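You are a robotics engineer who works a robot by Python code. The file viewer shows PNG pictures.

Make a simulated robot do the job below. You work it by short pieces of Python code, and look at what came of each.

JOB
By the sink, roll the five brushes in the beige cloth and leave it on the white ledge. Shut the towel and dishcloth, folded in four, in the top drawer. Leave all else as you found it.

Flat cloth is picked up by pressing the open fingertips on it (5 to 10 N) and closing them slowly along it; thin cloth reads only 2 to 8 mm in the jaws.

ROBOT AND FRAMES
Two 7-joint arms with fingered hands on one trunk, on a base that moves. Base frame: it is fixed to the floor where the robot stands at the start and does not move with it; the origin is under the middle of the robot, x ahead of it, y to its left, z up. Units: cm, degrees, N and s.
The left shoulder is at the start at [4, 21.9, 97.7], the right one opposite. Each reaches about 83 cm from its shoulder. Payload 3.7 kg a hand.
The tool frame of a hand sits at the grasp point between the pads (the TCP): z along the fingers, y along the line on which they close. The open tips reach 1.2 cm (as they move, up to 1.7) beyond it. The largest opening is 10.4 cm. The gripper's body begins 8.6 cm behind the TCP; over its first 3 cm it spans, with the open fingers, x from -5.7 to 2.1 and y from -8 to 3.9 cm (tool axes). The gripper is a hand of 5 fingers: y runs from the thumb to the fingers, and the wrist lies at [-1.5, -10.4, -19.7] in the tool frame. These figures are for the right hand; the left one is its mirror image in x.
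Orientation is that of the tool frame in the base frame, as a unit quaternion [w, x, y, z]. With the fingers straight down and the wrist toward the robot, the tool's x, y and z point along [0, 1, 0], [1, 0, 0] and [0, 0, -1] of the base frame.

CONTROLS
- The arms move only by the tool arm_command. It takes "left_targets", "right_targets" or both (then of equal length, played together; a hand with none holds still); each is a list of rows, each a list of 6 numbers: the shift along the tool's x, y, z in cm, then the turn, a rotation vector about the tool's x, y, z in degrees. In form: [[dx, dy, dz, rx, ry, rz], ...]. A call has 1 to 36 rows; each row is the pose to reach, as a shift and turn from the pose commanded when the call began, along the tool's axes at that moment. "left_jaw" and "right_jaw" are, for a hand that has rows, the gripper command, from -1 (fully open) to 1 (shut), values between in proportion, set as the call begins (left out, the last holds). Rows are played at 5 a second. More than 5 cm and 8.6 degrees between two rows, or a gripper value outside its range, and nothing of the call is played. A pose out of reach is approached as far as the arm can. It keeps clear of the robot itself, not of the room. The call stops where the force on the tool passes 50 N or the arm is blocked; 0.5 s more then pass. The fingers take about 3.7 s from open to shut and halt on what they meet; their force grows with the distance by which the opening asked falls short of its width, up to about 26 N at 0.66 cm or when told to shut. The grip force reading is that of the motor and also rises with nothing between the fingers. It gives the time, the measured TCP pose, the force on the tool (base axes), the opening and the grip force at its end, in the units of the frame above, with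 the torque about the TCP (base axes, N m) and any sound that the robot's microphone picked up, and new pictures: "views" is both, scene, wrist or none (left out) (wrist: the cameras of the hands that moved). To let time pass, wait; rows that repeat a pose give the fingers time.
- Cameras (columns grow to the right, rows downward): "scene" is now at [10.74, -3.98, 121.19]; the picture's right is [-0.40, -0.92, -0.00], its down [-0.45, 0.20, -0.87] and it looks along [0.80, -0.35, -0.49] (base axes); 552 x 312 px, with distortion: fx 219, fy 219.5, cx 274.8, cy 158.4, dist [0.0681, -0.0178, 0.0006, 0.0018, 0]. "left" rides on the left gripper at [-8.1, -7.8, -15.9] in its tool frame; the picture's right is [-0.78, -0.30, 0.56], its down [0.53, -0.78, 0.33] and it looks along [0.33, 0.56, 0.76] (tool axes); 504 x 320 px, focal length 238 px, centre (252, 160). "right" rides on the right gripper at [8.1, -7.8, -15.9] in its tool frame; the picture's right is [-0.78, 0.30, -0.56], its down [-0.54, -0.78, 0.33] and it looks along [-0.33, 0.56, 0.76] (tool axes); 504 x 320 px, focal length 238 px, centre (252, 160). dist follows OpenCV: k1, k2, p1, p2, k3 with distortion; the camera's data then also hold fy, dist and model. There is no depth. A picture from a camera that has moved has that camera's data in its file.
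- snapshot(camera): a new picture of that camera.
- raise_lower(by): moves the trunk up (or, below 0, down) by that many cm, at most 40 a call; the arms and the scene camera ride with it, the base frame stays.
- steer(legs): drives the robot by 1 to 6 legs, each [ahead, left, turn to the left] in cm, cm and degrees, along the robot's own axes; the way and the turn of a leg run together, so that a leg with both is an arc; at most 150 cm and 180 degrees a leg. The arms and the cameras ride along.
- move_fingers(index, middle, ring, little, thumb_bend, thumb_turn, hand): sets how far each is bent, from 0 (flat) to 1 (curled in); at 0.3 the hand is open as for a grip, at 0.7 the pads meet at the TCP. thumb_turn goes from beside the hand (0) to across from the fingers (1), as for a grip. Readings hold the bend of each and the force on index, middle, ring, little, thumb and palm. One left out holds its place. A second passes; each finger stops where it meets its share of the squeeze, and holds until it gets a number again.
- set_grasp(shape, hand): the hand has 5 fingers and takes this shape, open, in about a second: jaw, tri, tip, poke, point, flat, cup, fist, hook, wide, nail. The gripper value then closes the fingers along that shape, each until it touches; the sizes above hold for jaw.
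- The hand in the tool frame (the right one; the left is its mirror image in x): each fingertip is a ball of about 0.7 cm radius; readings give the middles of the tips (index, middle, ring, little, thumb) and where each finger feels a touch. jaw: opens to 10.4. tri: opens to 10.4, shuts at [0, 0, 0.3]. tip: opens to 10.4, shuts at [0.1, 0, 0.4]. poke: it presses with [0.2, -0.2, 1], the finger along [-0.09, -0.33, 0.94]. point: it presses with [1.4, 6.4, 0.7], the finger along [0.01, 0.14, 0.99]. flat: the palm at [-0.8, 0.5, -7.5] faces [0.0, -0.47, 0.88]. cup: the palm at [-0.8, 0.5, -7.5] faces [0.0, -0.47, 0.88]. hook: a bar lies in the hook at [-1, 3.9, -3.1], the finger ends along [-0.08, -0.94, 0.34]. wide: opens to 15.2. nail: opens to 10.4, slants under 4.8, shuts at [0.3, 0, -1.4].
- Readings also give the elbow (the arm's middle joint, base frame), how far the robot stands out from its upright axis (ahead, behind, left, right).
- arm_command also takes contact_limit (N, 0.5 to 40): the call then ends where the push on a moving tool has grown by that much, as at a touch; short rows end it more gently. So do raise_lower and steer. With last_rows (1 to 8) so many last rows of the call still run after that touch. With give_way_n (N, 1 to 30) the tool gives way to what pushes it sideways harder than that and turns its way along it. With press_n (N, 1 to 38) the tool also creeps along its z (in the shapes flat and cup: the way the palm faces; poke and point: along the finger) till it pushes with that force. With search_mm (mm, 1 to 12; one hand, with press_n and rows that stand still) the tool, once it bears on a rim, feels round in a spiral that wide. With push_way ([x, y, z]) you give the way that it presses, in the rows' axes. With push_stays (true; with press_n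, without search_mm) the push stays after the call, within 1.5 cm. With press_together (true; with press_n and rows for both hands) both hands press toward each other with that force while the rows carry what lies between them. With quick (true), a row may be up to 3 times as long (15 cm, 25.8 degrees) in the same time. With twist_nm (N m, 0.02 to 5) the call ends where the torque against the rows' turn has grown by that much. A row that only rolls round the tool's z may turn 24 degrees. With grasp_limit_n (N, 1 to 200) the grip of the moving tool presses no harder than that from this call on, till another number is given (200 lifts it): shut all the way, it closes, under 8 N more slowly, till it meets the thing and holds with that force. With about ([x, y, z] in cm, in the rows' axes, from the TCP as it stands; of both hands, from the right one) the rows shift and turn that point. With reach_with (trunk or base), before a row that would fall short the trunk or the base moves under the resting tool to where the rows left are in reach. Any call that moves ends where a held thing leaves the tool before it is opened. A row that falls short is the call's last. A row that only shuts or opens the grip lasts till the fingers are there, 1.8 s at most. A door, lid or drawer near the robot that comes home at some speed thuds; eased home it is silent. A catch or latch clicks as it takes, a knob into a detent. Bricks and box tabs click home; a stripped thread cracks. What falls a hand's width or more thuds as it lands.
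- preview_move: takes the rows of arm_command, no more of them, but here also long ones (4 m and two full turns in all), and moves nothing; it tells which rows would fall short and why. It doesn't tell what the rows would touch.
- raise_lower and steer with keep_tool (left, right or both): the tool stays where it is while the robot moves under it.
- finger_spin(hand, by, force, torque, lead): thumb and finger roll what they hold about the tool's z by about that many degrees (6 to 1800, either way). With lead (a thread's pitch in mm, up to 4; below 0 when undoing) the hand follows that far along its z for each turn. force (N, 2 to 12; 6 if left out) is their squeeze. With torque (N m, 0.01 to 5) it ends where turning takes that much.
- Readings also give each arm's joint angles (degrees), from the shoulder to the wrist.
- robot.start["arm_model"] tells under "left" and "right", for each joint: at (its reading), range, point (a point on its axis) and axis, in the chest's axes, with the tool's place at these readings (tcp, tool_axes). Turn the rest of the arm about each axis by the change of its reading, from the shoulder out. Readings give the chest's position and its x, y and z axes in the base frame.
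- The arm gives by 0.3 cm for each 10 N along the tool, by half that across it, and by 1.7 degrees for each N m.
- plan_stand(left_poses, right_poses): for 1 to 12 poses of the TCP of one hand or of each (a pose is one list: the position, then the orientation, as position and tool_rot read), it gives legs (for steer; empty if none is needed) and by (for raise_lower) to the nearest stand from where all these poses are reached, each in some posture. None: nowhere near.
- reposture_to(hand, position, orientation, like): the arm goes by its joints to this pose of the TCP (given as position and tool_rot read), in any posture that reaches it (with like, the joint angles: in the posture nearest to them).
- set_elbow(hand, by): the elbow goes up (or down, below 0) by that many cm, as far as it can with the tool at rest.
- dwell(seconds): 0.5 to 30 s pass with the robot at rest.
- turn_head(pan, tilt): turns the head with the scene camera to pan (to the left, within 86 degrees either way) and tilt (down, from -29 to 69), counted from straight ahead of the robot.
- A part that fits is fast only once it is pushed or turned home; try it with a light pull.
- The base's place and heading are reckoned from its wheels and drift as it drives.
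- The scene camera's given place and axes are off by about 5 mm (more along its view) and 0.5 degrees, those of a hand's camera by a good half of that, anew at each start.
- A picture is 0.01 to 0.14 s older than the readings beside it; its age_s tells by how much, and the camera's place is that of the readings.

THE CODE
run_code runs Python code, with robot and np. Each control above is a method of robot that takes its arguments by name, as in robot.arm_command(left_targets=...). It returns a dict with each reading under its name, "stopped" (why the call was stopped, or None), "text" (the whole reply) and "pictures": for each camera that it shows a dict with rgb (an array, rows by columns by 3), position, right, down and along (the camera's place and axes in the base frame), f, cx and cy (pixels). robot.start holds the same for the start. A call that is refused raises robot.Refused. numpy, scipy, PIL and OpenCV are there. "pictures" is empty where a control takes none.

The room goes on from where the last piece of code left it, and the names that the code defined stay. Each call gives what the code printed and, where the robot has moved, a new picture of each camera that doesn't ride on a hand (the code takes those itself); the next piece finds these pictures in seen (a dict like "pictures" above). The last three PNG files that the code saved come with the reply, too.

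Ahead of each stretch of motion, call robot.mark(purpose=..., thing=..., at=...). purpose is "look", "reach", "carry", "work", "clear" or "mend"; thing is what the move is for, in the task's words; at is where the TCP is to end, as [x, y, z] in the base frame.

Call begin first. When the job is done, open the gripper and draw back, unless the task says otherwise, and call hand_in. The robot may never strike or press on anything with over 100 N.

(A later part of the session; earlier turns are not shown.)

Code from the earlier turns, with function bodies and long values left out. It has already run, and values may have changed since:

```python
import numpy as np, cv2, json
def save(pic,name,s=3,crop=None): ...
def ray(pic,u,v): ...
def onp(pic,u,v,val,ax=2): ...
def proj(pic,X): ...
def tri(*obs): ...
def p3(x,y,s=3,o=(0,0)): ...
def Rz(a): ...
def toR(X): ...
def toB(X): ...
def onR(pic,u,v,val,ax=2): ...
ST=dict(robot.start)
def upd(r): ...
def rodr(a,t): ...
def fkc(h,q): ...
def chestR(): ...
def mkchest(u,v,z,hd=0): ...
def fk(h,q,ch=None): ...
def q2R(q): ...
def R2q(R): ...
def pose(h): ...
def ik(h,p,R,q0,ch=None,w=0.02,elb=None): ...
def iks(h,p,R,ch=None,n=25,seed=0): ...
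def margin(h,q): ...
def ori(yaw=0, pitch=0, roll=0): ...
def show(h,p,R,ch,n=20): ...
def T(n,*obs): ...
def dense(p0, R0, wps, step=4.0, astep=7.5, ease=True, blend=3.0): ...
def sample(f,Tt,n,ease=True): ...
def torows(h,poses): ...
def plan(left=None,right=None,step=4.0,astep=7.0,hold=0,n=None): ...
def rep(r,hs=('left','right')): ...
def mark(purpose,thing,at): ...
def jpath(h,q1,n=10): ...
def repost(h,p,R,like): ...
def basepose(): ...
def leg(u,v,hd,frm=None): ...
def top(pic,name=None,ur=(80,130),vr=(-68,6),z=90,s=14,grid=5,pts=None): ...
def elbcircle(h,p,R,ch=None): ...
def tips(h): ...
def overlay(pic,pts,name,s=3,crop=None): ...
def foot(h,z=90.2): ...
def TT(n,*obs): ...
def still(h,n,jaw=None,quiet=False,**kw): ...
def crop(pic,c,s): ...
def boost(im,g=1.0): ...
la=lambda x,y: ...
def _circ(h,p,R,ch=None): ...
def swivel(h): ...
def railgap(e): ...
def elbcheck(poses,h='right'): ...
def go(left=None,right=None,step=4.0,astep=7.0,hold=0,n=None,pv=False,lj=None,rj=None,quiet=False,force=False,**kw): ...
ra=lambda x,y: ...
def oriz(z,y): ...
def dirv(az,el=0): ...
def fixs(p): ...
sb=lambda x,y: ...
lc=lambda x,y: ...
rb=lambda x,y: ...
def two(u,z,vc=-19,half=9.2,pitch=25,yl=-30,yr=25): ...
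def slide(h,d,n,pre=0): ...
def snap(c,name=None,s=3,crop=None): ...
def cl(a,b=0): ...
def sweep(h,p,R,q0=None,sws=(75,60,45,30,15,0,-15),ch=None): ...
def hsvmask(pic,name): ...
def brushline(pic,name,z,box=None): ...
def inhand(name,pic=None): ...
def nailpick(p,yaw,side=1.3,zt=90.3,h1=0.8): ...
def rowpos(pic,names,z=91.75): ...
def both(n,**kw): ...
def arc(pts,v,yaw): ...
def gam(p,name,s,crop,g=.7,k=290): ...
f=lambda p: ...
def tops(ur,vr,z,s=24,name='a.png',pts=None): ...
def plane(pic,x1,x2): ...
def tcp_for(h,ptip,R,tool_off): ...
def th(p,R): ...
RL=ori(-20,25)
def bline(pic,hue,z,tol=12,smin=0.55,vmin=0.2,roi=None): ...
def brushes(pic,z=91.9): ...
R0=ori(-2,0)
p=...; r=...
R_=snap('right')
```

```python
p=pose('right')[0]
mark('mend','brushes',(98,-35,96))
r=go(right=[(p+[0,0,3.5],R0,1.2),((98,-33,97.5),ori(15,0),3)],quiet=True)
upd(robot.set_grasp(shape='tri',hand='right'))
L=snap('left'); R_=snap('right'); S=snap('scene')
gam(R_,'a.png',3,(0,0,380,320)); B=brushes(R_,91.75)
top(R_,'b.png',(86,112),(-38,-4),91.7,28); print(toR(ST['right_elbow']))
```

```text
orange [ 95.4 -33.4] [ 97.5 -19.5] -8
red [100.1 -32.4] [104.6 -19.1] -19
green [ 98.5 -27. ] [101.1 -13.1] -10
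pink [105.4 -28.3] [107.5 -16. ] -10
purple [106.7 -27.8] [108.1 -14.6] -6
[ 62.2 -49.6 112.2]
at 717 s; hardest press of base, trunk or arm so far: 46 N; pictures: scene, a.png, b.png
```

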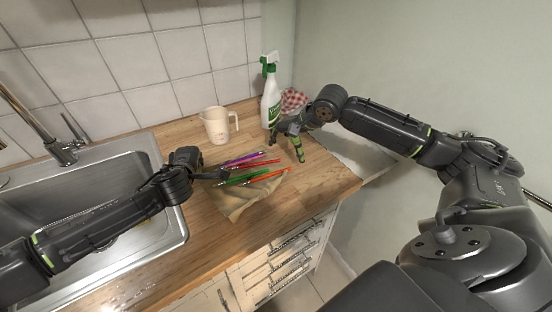

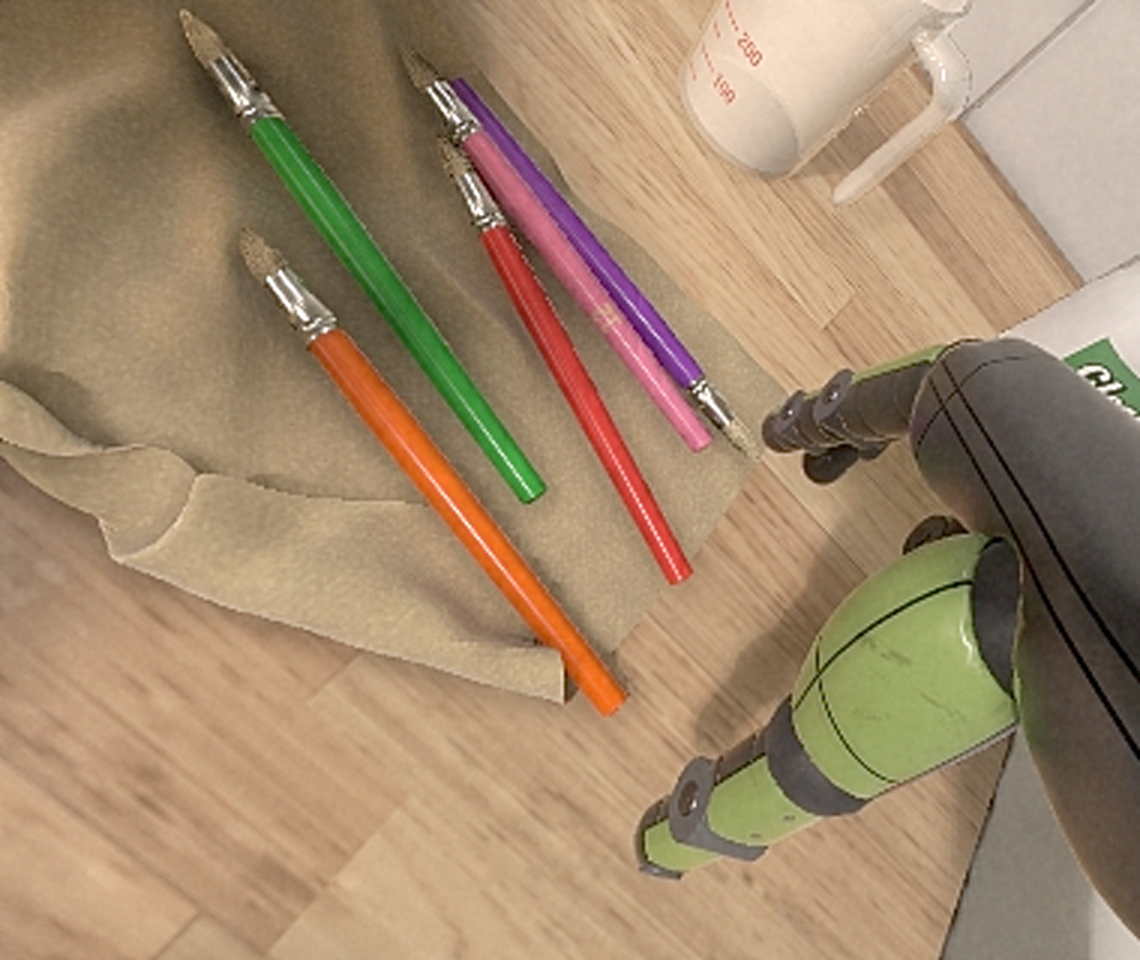

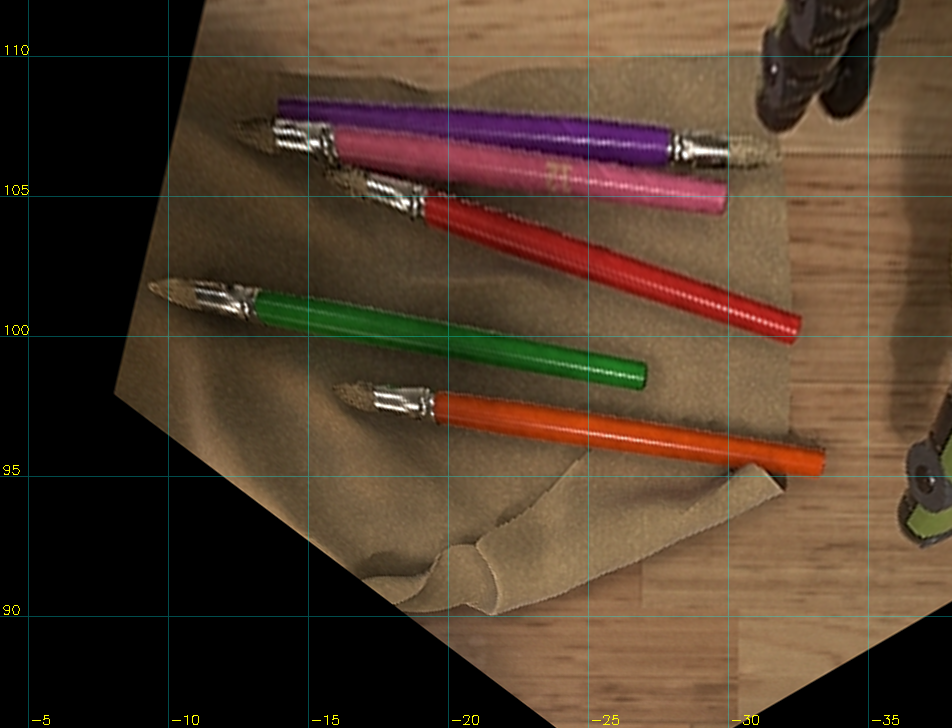

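```python
RT=ori(45,20); offO=(0,-2.85,0.25)
def tp(p,R=RT,o=offO): return np.array(p,float)-R@np.array(o)
mark('mend','orange brush',tp((97.7,-35,92.1)))
r=go(right=[(tp((93.4,-33.2,95.5)),RT),(tp((93.4,-33.1,93.5)),RT,1.0)],rj=0.17,n=8,quiet=True)
t=tips('right')[4]; print(t); offO=tuple(np.array(ST['right_fingertips'][4]))
r=go(right=[(tp((93.4,-33.0,92.05),RT,offO),RT,0.8),(tp((96.6,-32.95,92.05),RT,offO),RT,0.7),(tp((96.3,-34.6,92.1),RT,offO),RT,0.9),(tp((97.7,-35.2,92.1),RT,offO),RT,0.9)])
R_=snap('right'); gam(R_,'a.png',4,(60,60,340,300)); B=brushes(R_,91.75); print(tips('right')[4])
```

```text
[ 93.4 -33.1  93.5]
t 721.9 stopped: None
  right [ 99.5 -33.4  93.3] z [0.24, 0.24, -0.94] yaw 45 F [-0.3 -0.3 -0.1] w 4.18 gf 0.0 ff [0.1, 0.0, 0.0, 0.1, 0.1, 0.0] elb [ 59.6 -49.6 110.4] q [ 19.  68. -24.  92. 112. -44. -54.]
orange [ 98.  -33.8] [ 97.9 -19.6] 1
red [100.  -32.7] [105.2 -18.4] -20
green [ 99. -27.] [101.  -12.8] -8
pink [105.3 -28.3] [106.4 -23.9] -14
purple [107.  -27.3] [108.4 -15.4] -7
[ 97.6 -35.2  92.1]
at 722 s; hardest press of base, trunk or arm so far: 46 N; pictures: scene, a.png
```

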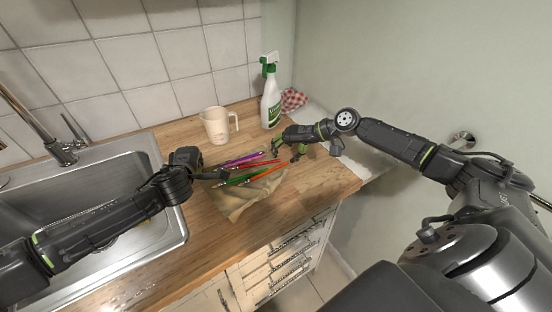

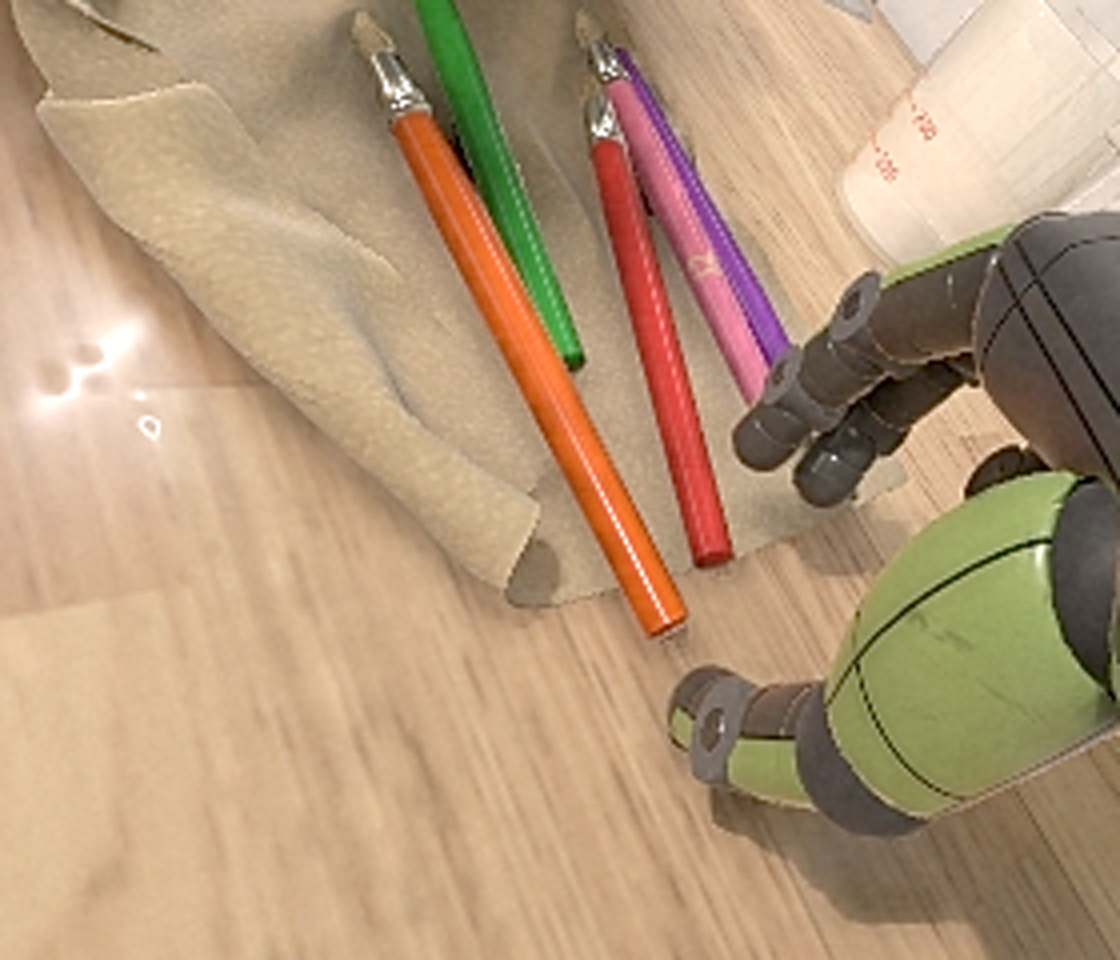

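```python
def T_(p,s=0.8): return (tp(p,RT,offO),RT,s)
mark('mend','brushes',tp((100.9,-29.3,92.1),RT,offO))
r=go(right=[T_((97.85,-34.6,92.1)),T_((97.85,-29.4,92.15),0.7),T_((98.2,-32.5,92.2),1.2),T_((98.9,-34.2,92.1),1.0),T_((99.8,-34.2,92.1))],quiet=True)
R_=snap('right'); gam(R_,'a.png',3,(0,0,380,320)); B=brushes(R_,91.8); print(tips('right')[4])
```

```text
orange [ 97.8 -29.8] [ 99.2 -15.2] -6
red [ 98.5 -30. ] [105.3 -16.9] -27
green [ 99.5 -23.7] [102.   -9.5] -10
pink [103.3 -28.2] [109.1 -14.7] -23
purple [105.5 -26.6] [109.9 -13.4] -19
[ 99.8 -34.2  92.1]
at 725 s; hardest press of base, trunk or arm so far: 46 N; pictures: scene, a.png
```

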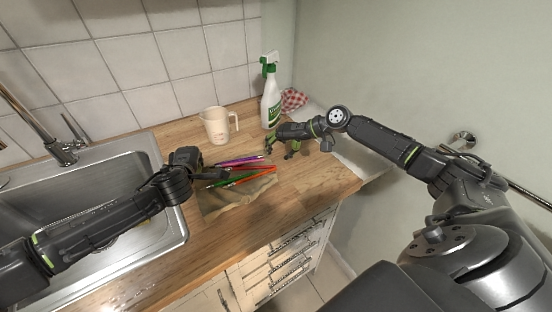

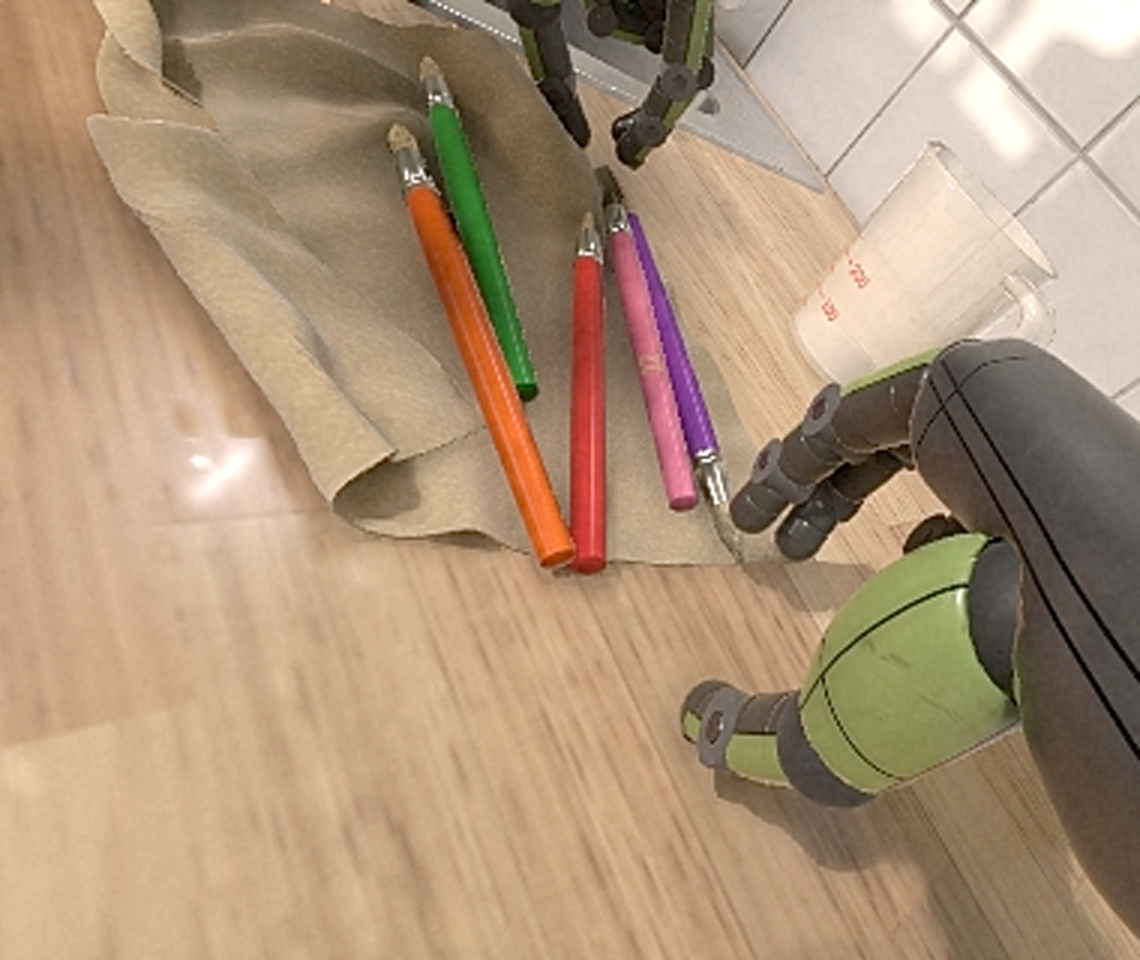

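```python
mark('mend','beige cloth',(93,-28,98))
pl=pose('left')[0]; pr=pose('right')[0]
r=go(left=[(pl+[-0.5,0,3.5],RL,1.5),((92,-5,99),ori(-25,5))],right=[(pr+[0,0,3],RT,1.5),((94,-29,98.5),ori(30,0))],lj=0.1,rj=0.25,quiet=True)
L=snap('left'); R_=snap('right'); S=snap('scene')
gam(L,'a.png',3,(130,0,504,320)); gam(R_,'b.png',3,(0,0,380,320))
tops((84,114),(-36,2),91.7,s=19,name='c.png'); print(toR(ST['right_elbow']))
```

```text
[ 60.8 -50.7 115. ]
at 727 s; hardest press of base, trunk or arm so far: 46 N; pictures: scene, a.png, b.png, c.png
```

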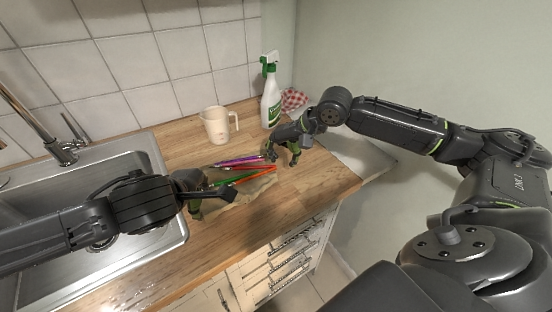

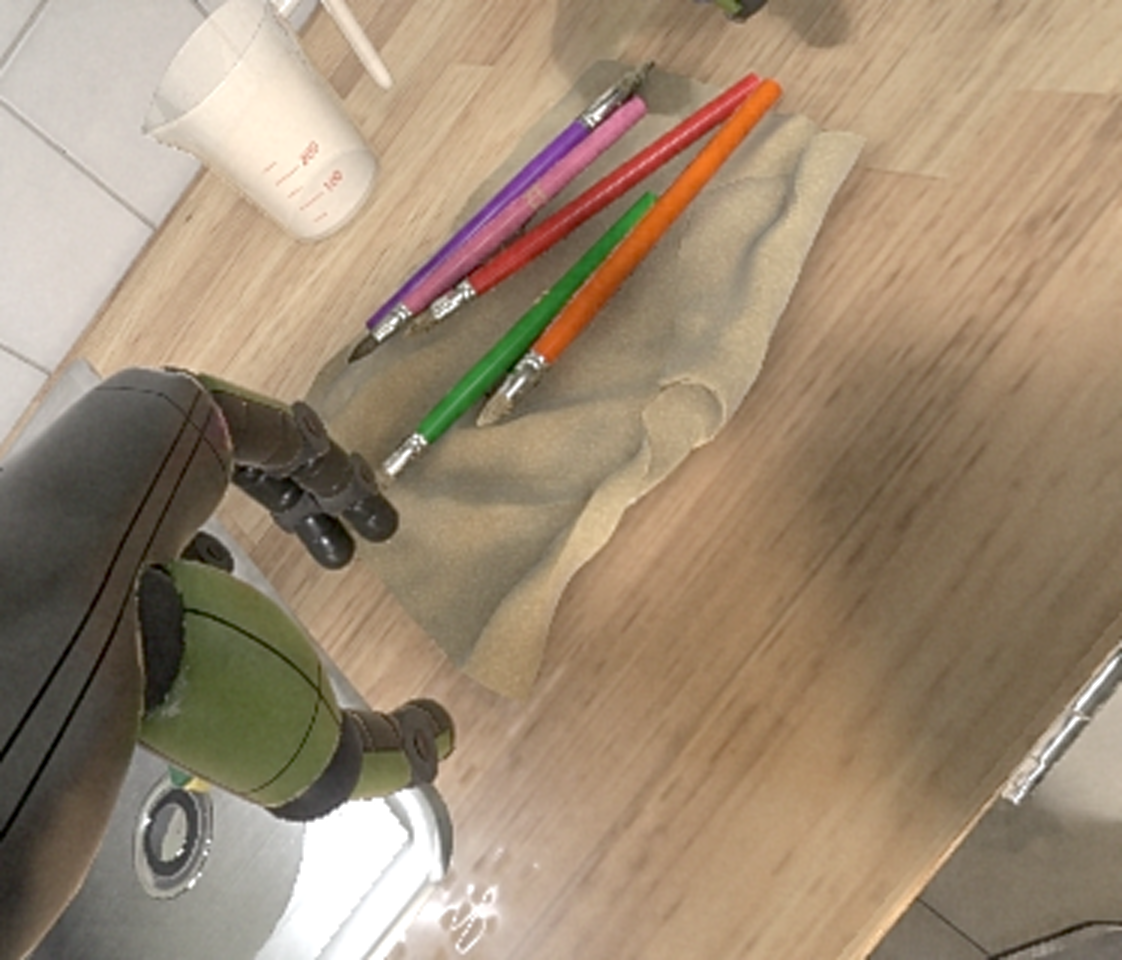

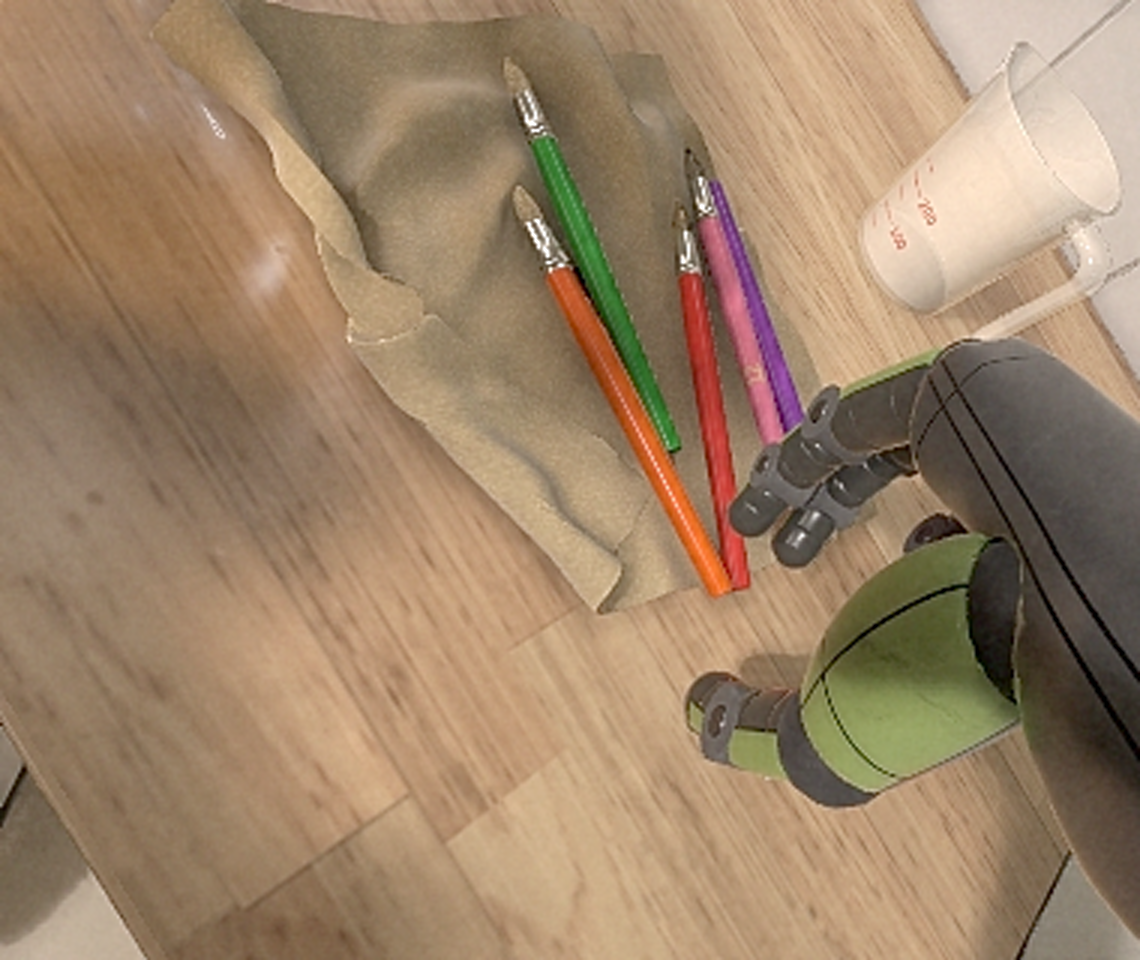

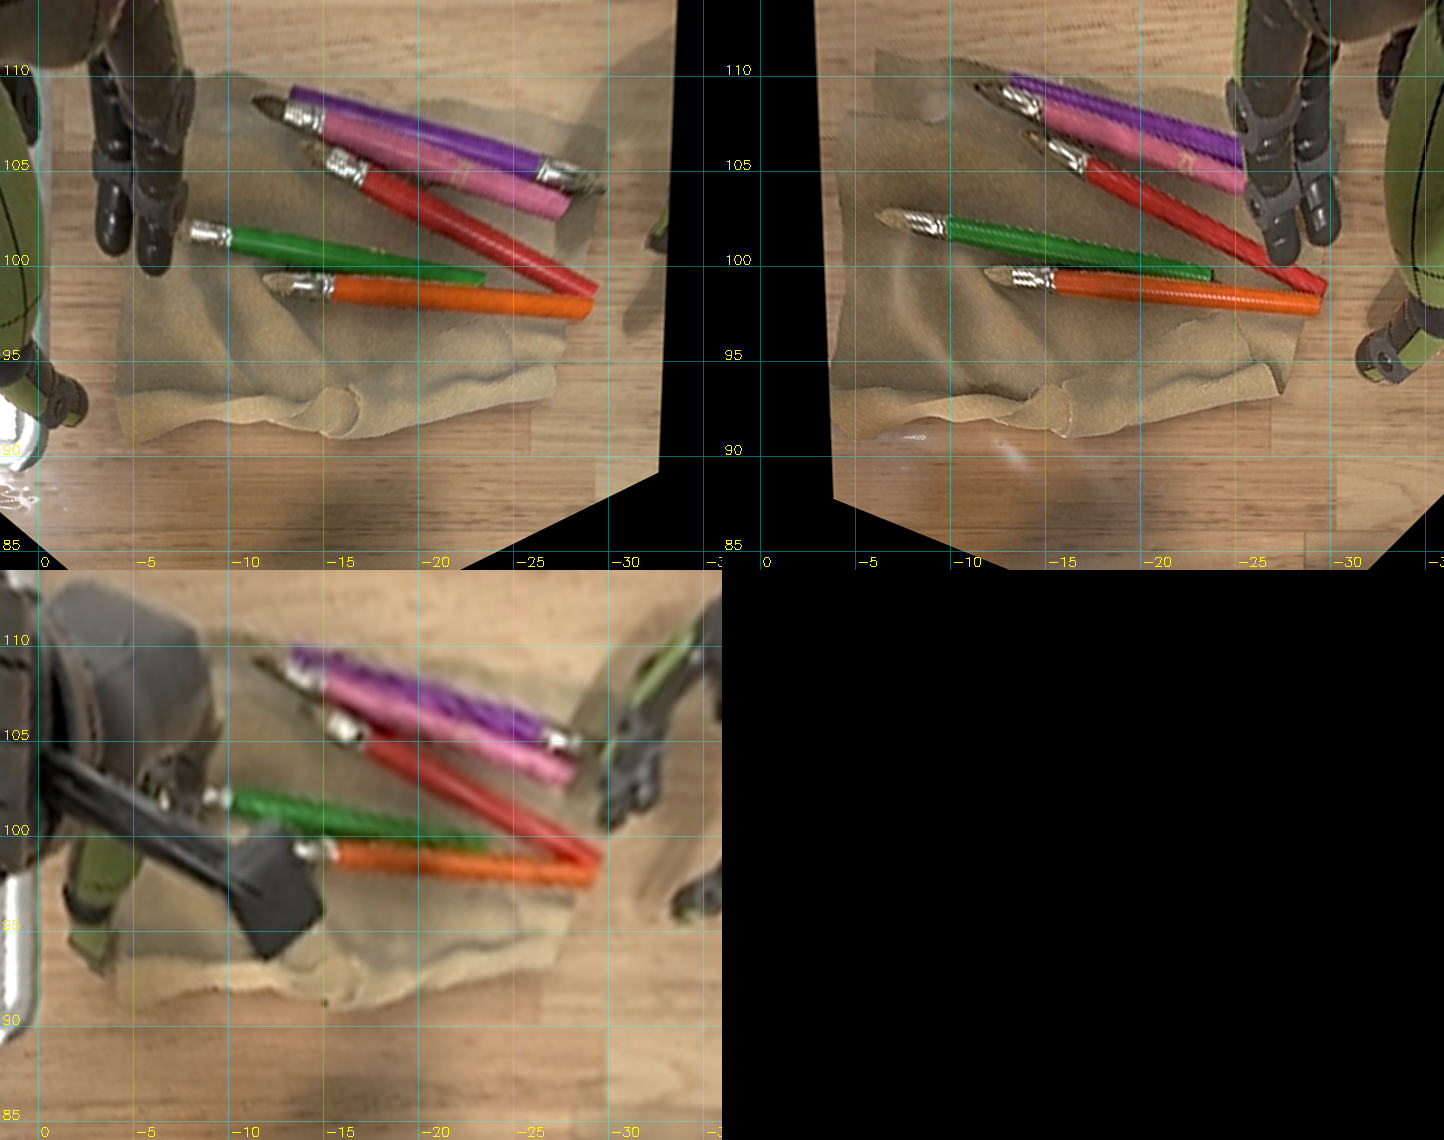

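```python
RL=ori(-18,0); RR=ori(24,0)
mark('mend','beige cloth',(93.6,-24.3,92.5))
r=go(left=[((92.7,-7.0,96),RL),((92.7,-7.0,92.25),RL,1.0)],right=[((93.7,-24.3,96),RR),((93.7,-24.3,92.55),RR,1.0)],lj=0.2,rj=0.33)
L=snap('left'); R_=snap('right')
r=both(7,left_jaw=1,right_jaw=1,grasp_limit_n=10); rep(r)
L2=snap('left'); R2=snap('right')
gam(L2,'a.png',4,(160,100,410,310)); gam(R2,'b.png',4,(100,100,350,300))
```

```text
t 729.4 stopped: None
  left [92.7 -7.1 92.2] z [-0.0, 0.0, -1.0] yaw -18 F [-1.1  0.3 -0.6] w 4.24 gf 0.1 ff [0.0, 0.0, 0.0, 0.0, 0.0, 0.0] elb [ 83.8  27.1 112.9] q [ 74.  10. -92. 105.  37. -82.  80.]
  right [ 93.7 -24.3  92.5] z [-0.0, 0.0, -1.0] yaw 24 F [0.  0.  0.1] w 3.72 gf 0.2 ff [0.0, 0.0, 0.0, 0.1, 0.1, 0.1] elb [ 62.4 -48.9 110.7] q [ 32.  66. -41. 121.  55. -60.  24.]
t 733.1 stopped: None
  left [92.7 -7.1 92.2] z [-0.0, 0.0, -1.0] yaw -18 F [-1.2  0.3 -0.6] w 0.0 gf 10.1 ff [0.0, 0.0, 0.0, 0.0, 0.1, 0.1] elb [ 83.8  27.1 112.9] q [ 74.  10. -92. 105.  37. -82.  80.]
  right [ 93.7 -24.2  92.5] z [-0.0, 0.0, -1.0] yaw 24 F [0.1 0.1 0.4] w 0.0 gf 10.0 ff [0.0, 0.0, 0.0, 0.0, 0.1, 0.1] elb [ 62.4 -48.9 110.7] q [ 32.  66. -41. 121.  55. -60.  24.]
at 733 s; hardest press of base, trunk or arm so far: 46 N; pictures: scene, a.png, b.png
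```

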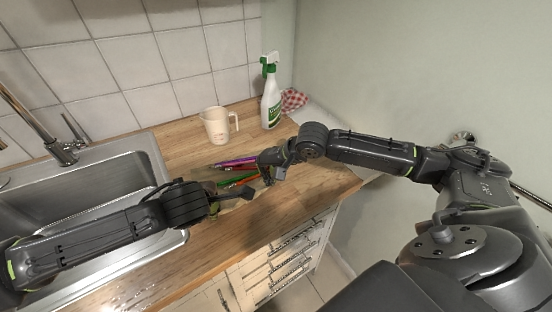

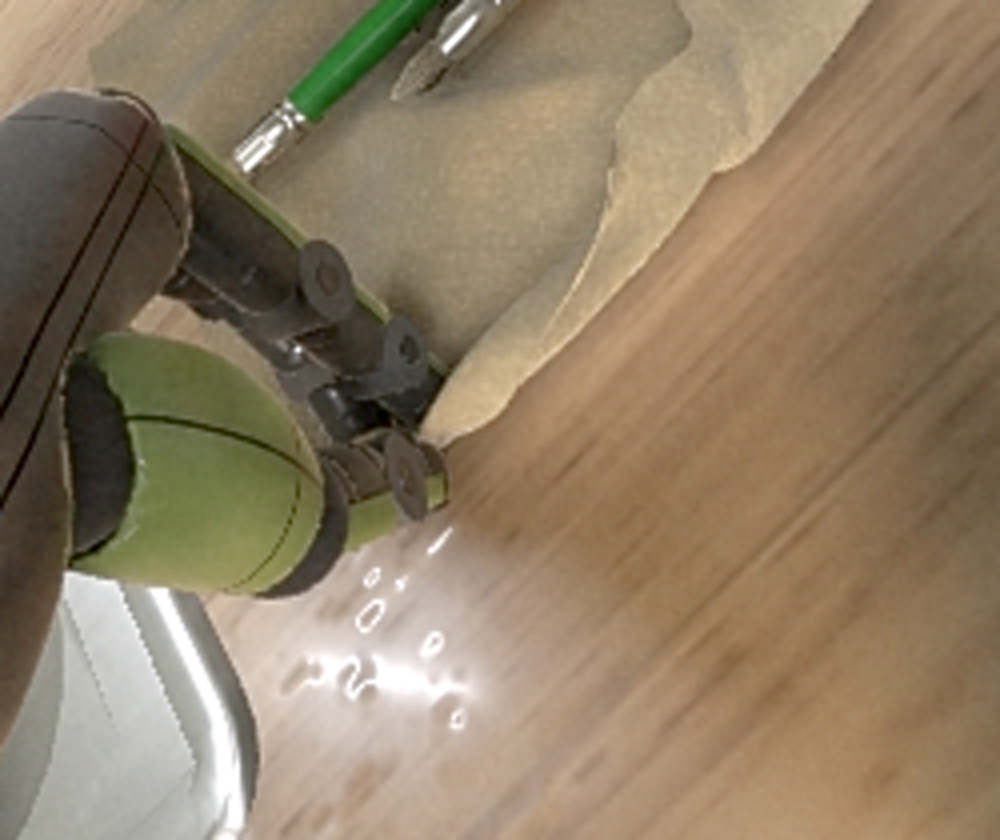

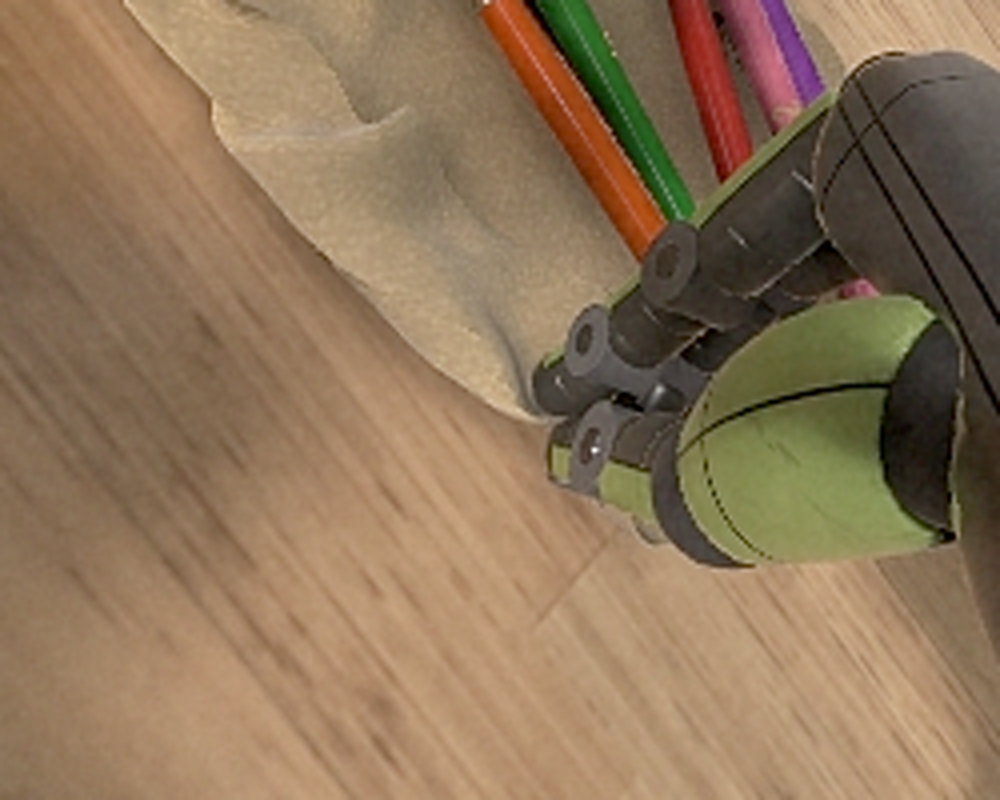

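```python
mark('mend','beige cloth',(88,-24.5,94.5))
r=go(left=[((92.0,-7.6,94.3),RL,0.8)],right=[((95.0,-24.8,94.5),RR,0.8)],quiet=True)
r=upd(robot.steer(legs=[leg(43.3,1.6,0)])); print(r['stopped'],basepose(),pose('left')[0],pose('right')[0])
L=snap('left'); R_=snap('right'); S=snap('scene')
gam(L,'a.png',3,(130,0,504,320)); gam(R_,'b.png',3,(0,0,380,320))
tops((80,112),(-36,2),91.7,s=18,name='c.png')
```

```text
None (np.float64(42.88651090446738), np.float64(1.3020301229239124), np.float64(-0.10000000000000142)) [85.5 -7.8 94.4] [ 88.4 -25.1  94.5]
at 737 s; hardest press of base, trunk or arm so far: 46 N; pictures: scene, a.png, b.png, c.png
```

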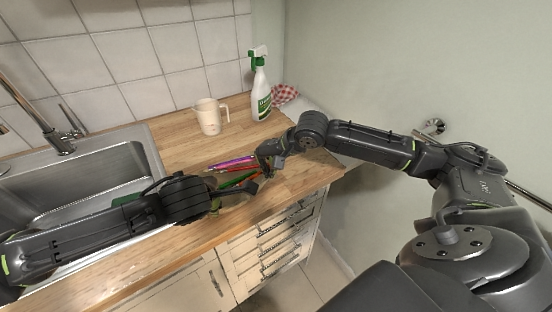

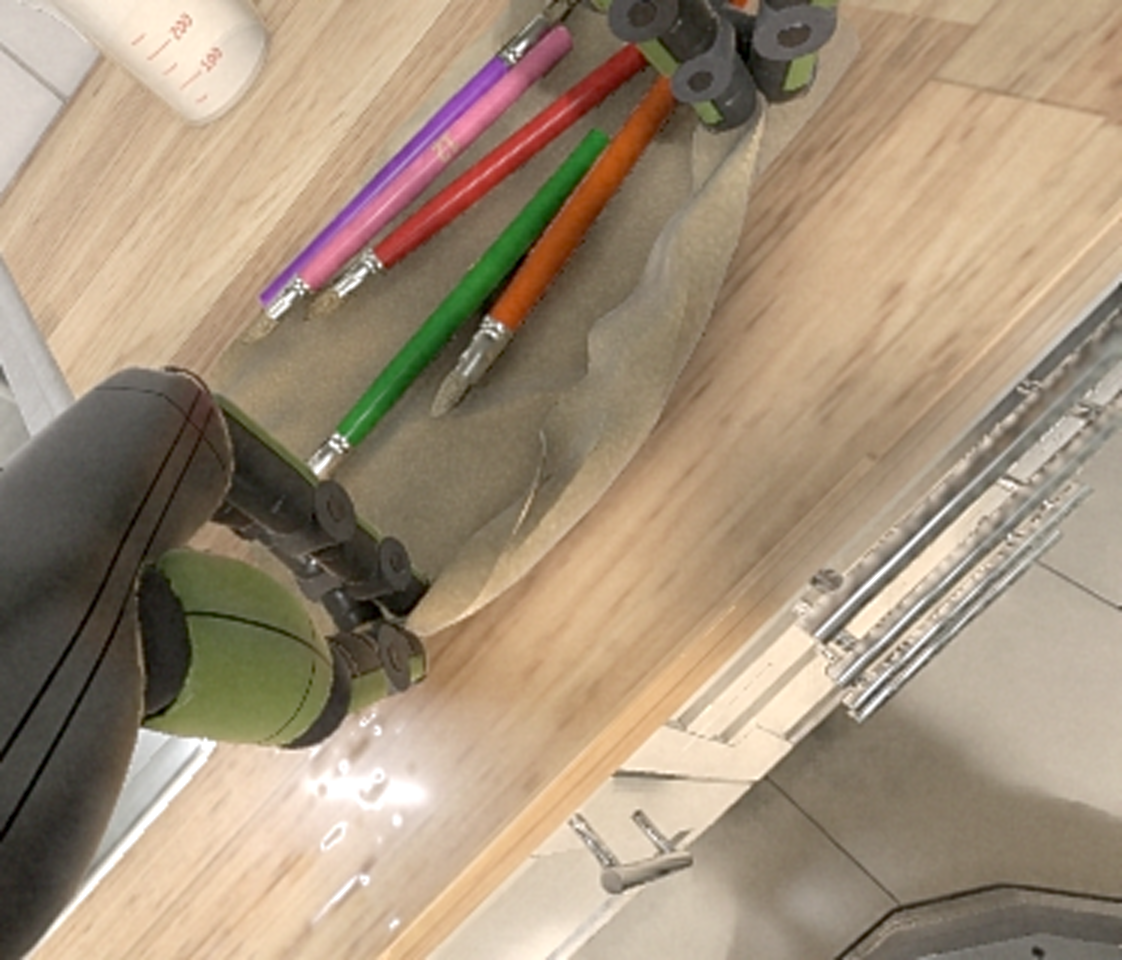

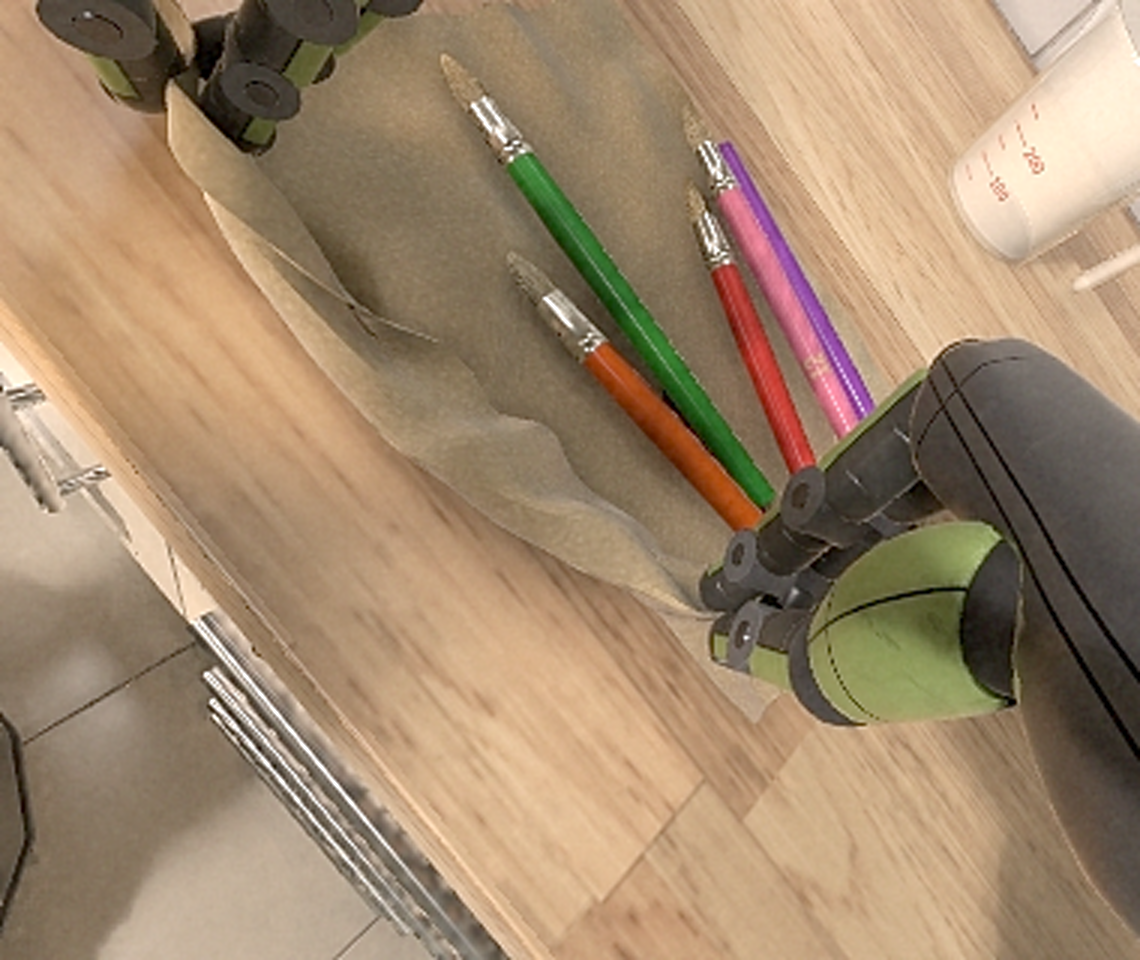

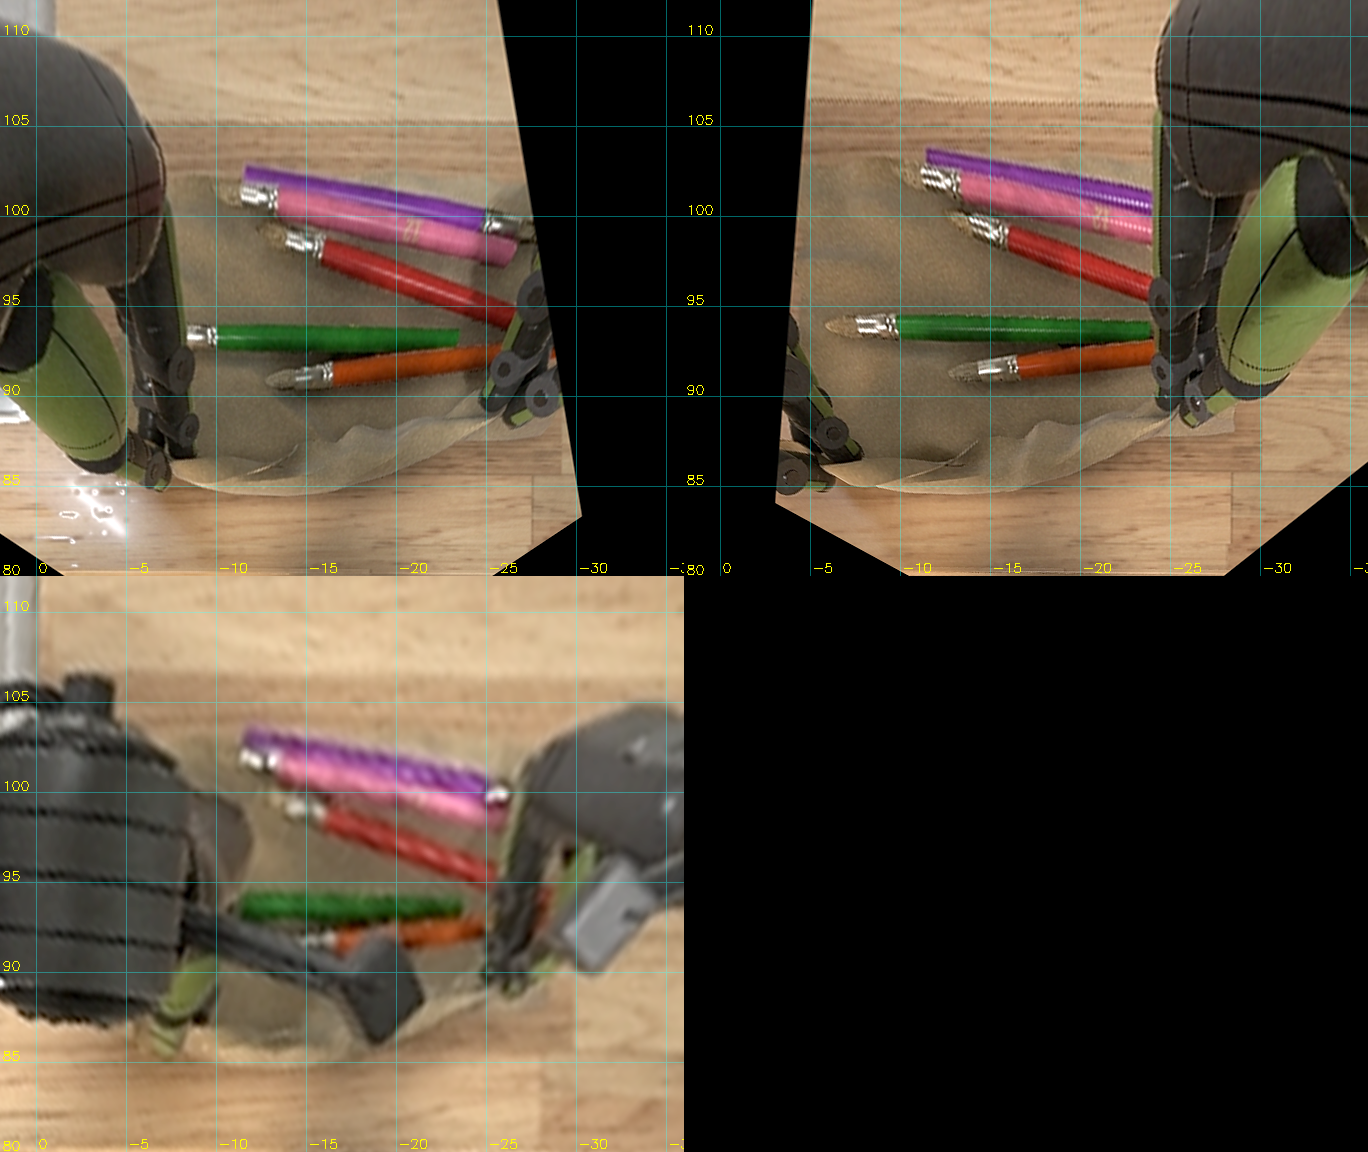

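```python
RL2=ori(-22,18); RR2=ori(24,18)
wl=[((92,-8.0,96.6),RL,1.5),((101,-8.2,99.9),RL2,1.5),((107.5,-8.3,104.4),RL2,1.2)]
wr=[((91.5,-25.4,94.9),RR,1.5),((99.6,-25.6,97.8),RR2,1.5),((106.3,-25.7,102.2),RR2,1.2)]
mark('mend','beige cloth',(106.3,-25.7,102.2))
r=go(left=wl,right=wr)
L=snap('left'); R_=snap('right'); S=snap('scene')
gam(L,'a.png',2,(0,0,504,320)); gam(R_,'b.png',2,(0,0,504,320)); gam(S,'c.png',6,(150,90,330,230))
```

```text
t 741.5 stopped: None
  left [107.6  -8.3 104.4] z [0.29, -0.12, -0.95] yaw -22 F [-0.7  0.7 -0.8] w 0.0 gf 9.9 ff [0.1, 0.0, 0.1, 0.0, 0.1, 0.0] elb [ 78.9  25.  118.7] q [ 84.   7. -84.  73.  40. -56.  56.]
  right [106.5 -25.7 102.1] z [0.28, 0.12, -0.95] yaw 24 F [-0.3 -0.6  0.7] w 0.0 gf 10.0 ff [0.0, 0.0, 0.0, 0.1, 0.1, 0.0] elb [ 65.8 -43.  109.5] q [ 53.  47. -39.  87.  63. -54.  -0.]
at 742 s; hardest press of base, trunk or arm so far: 46 N; pictures: scene, a.png, b.png, c.png
```

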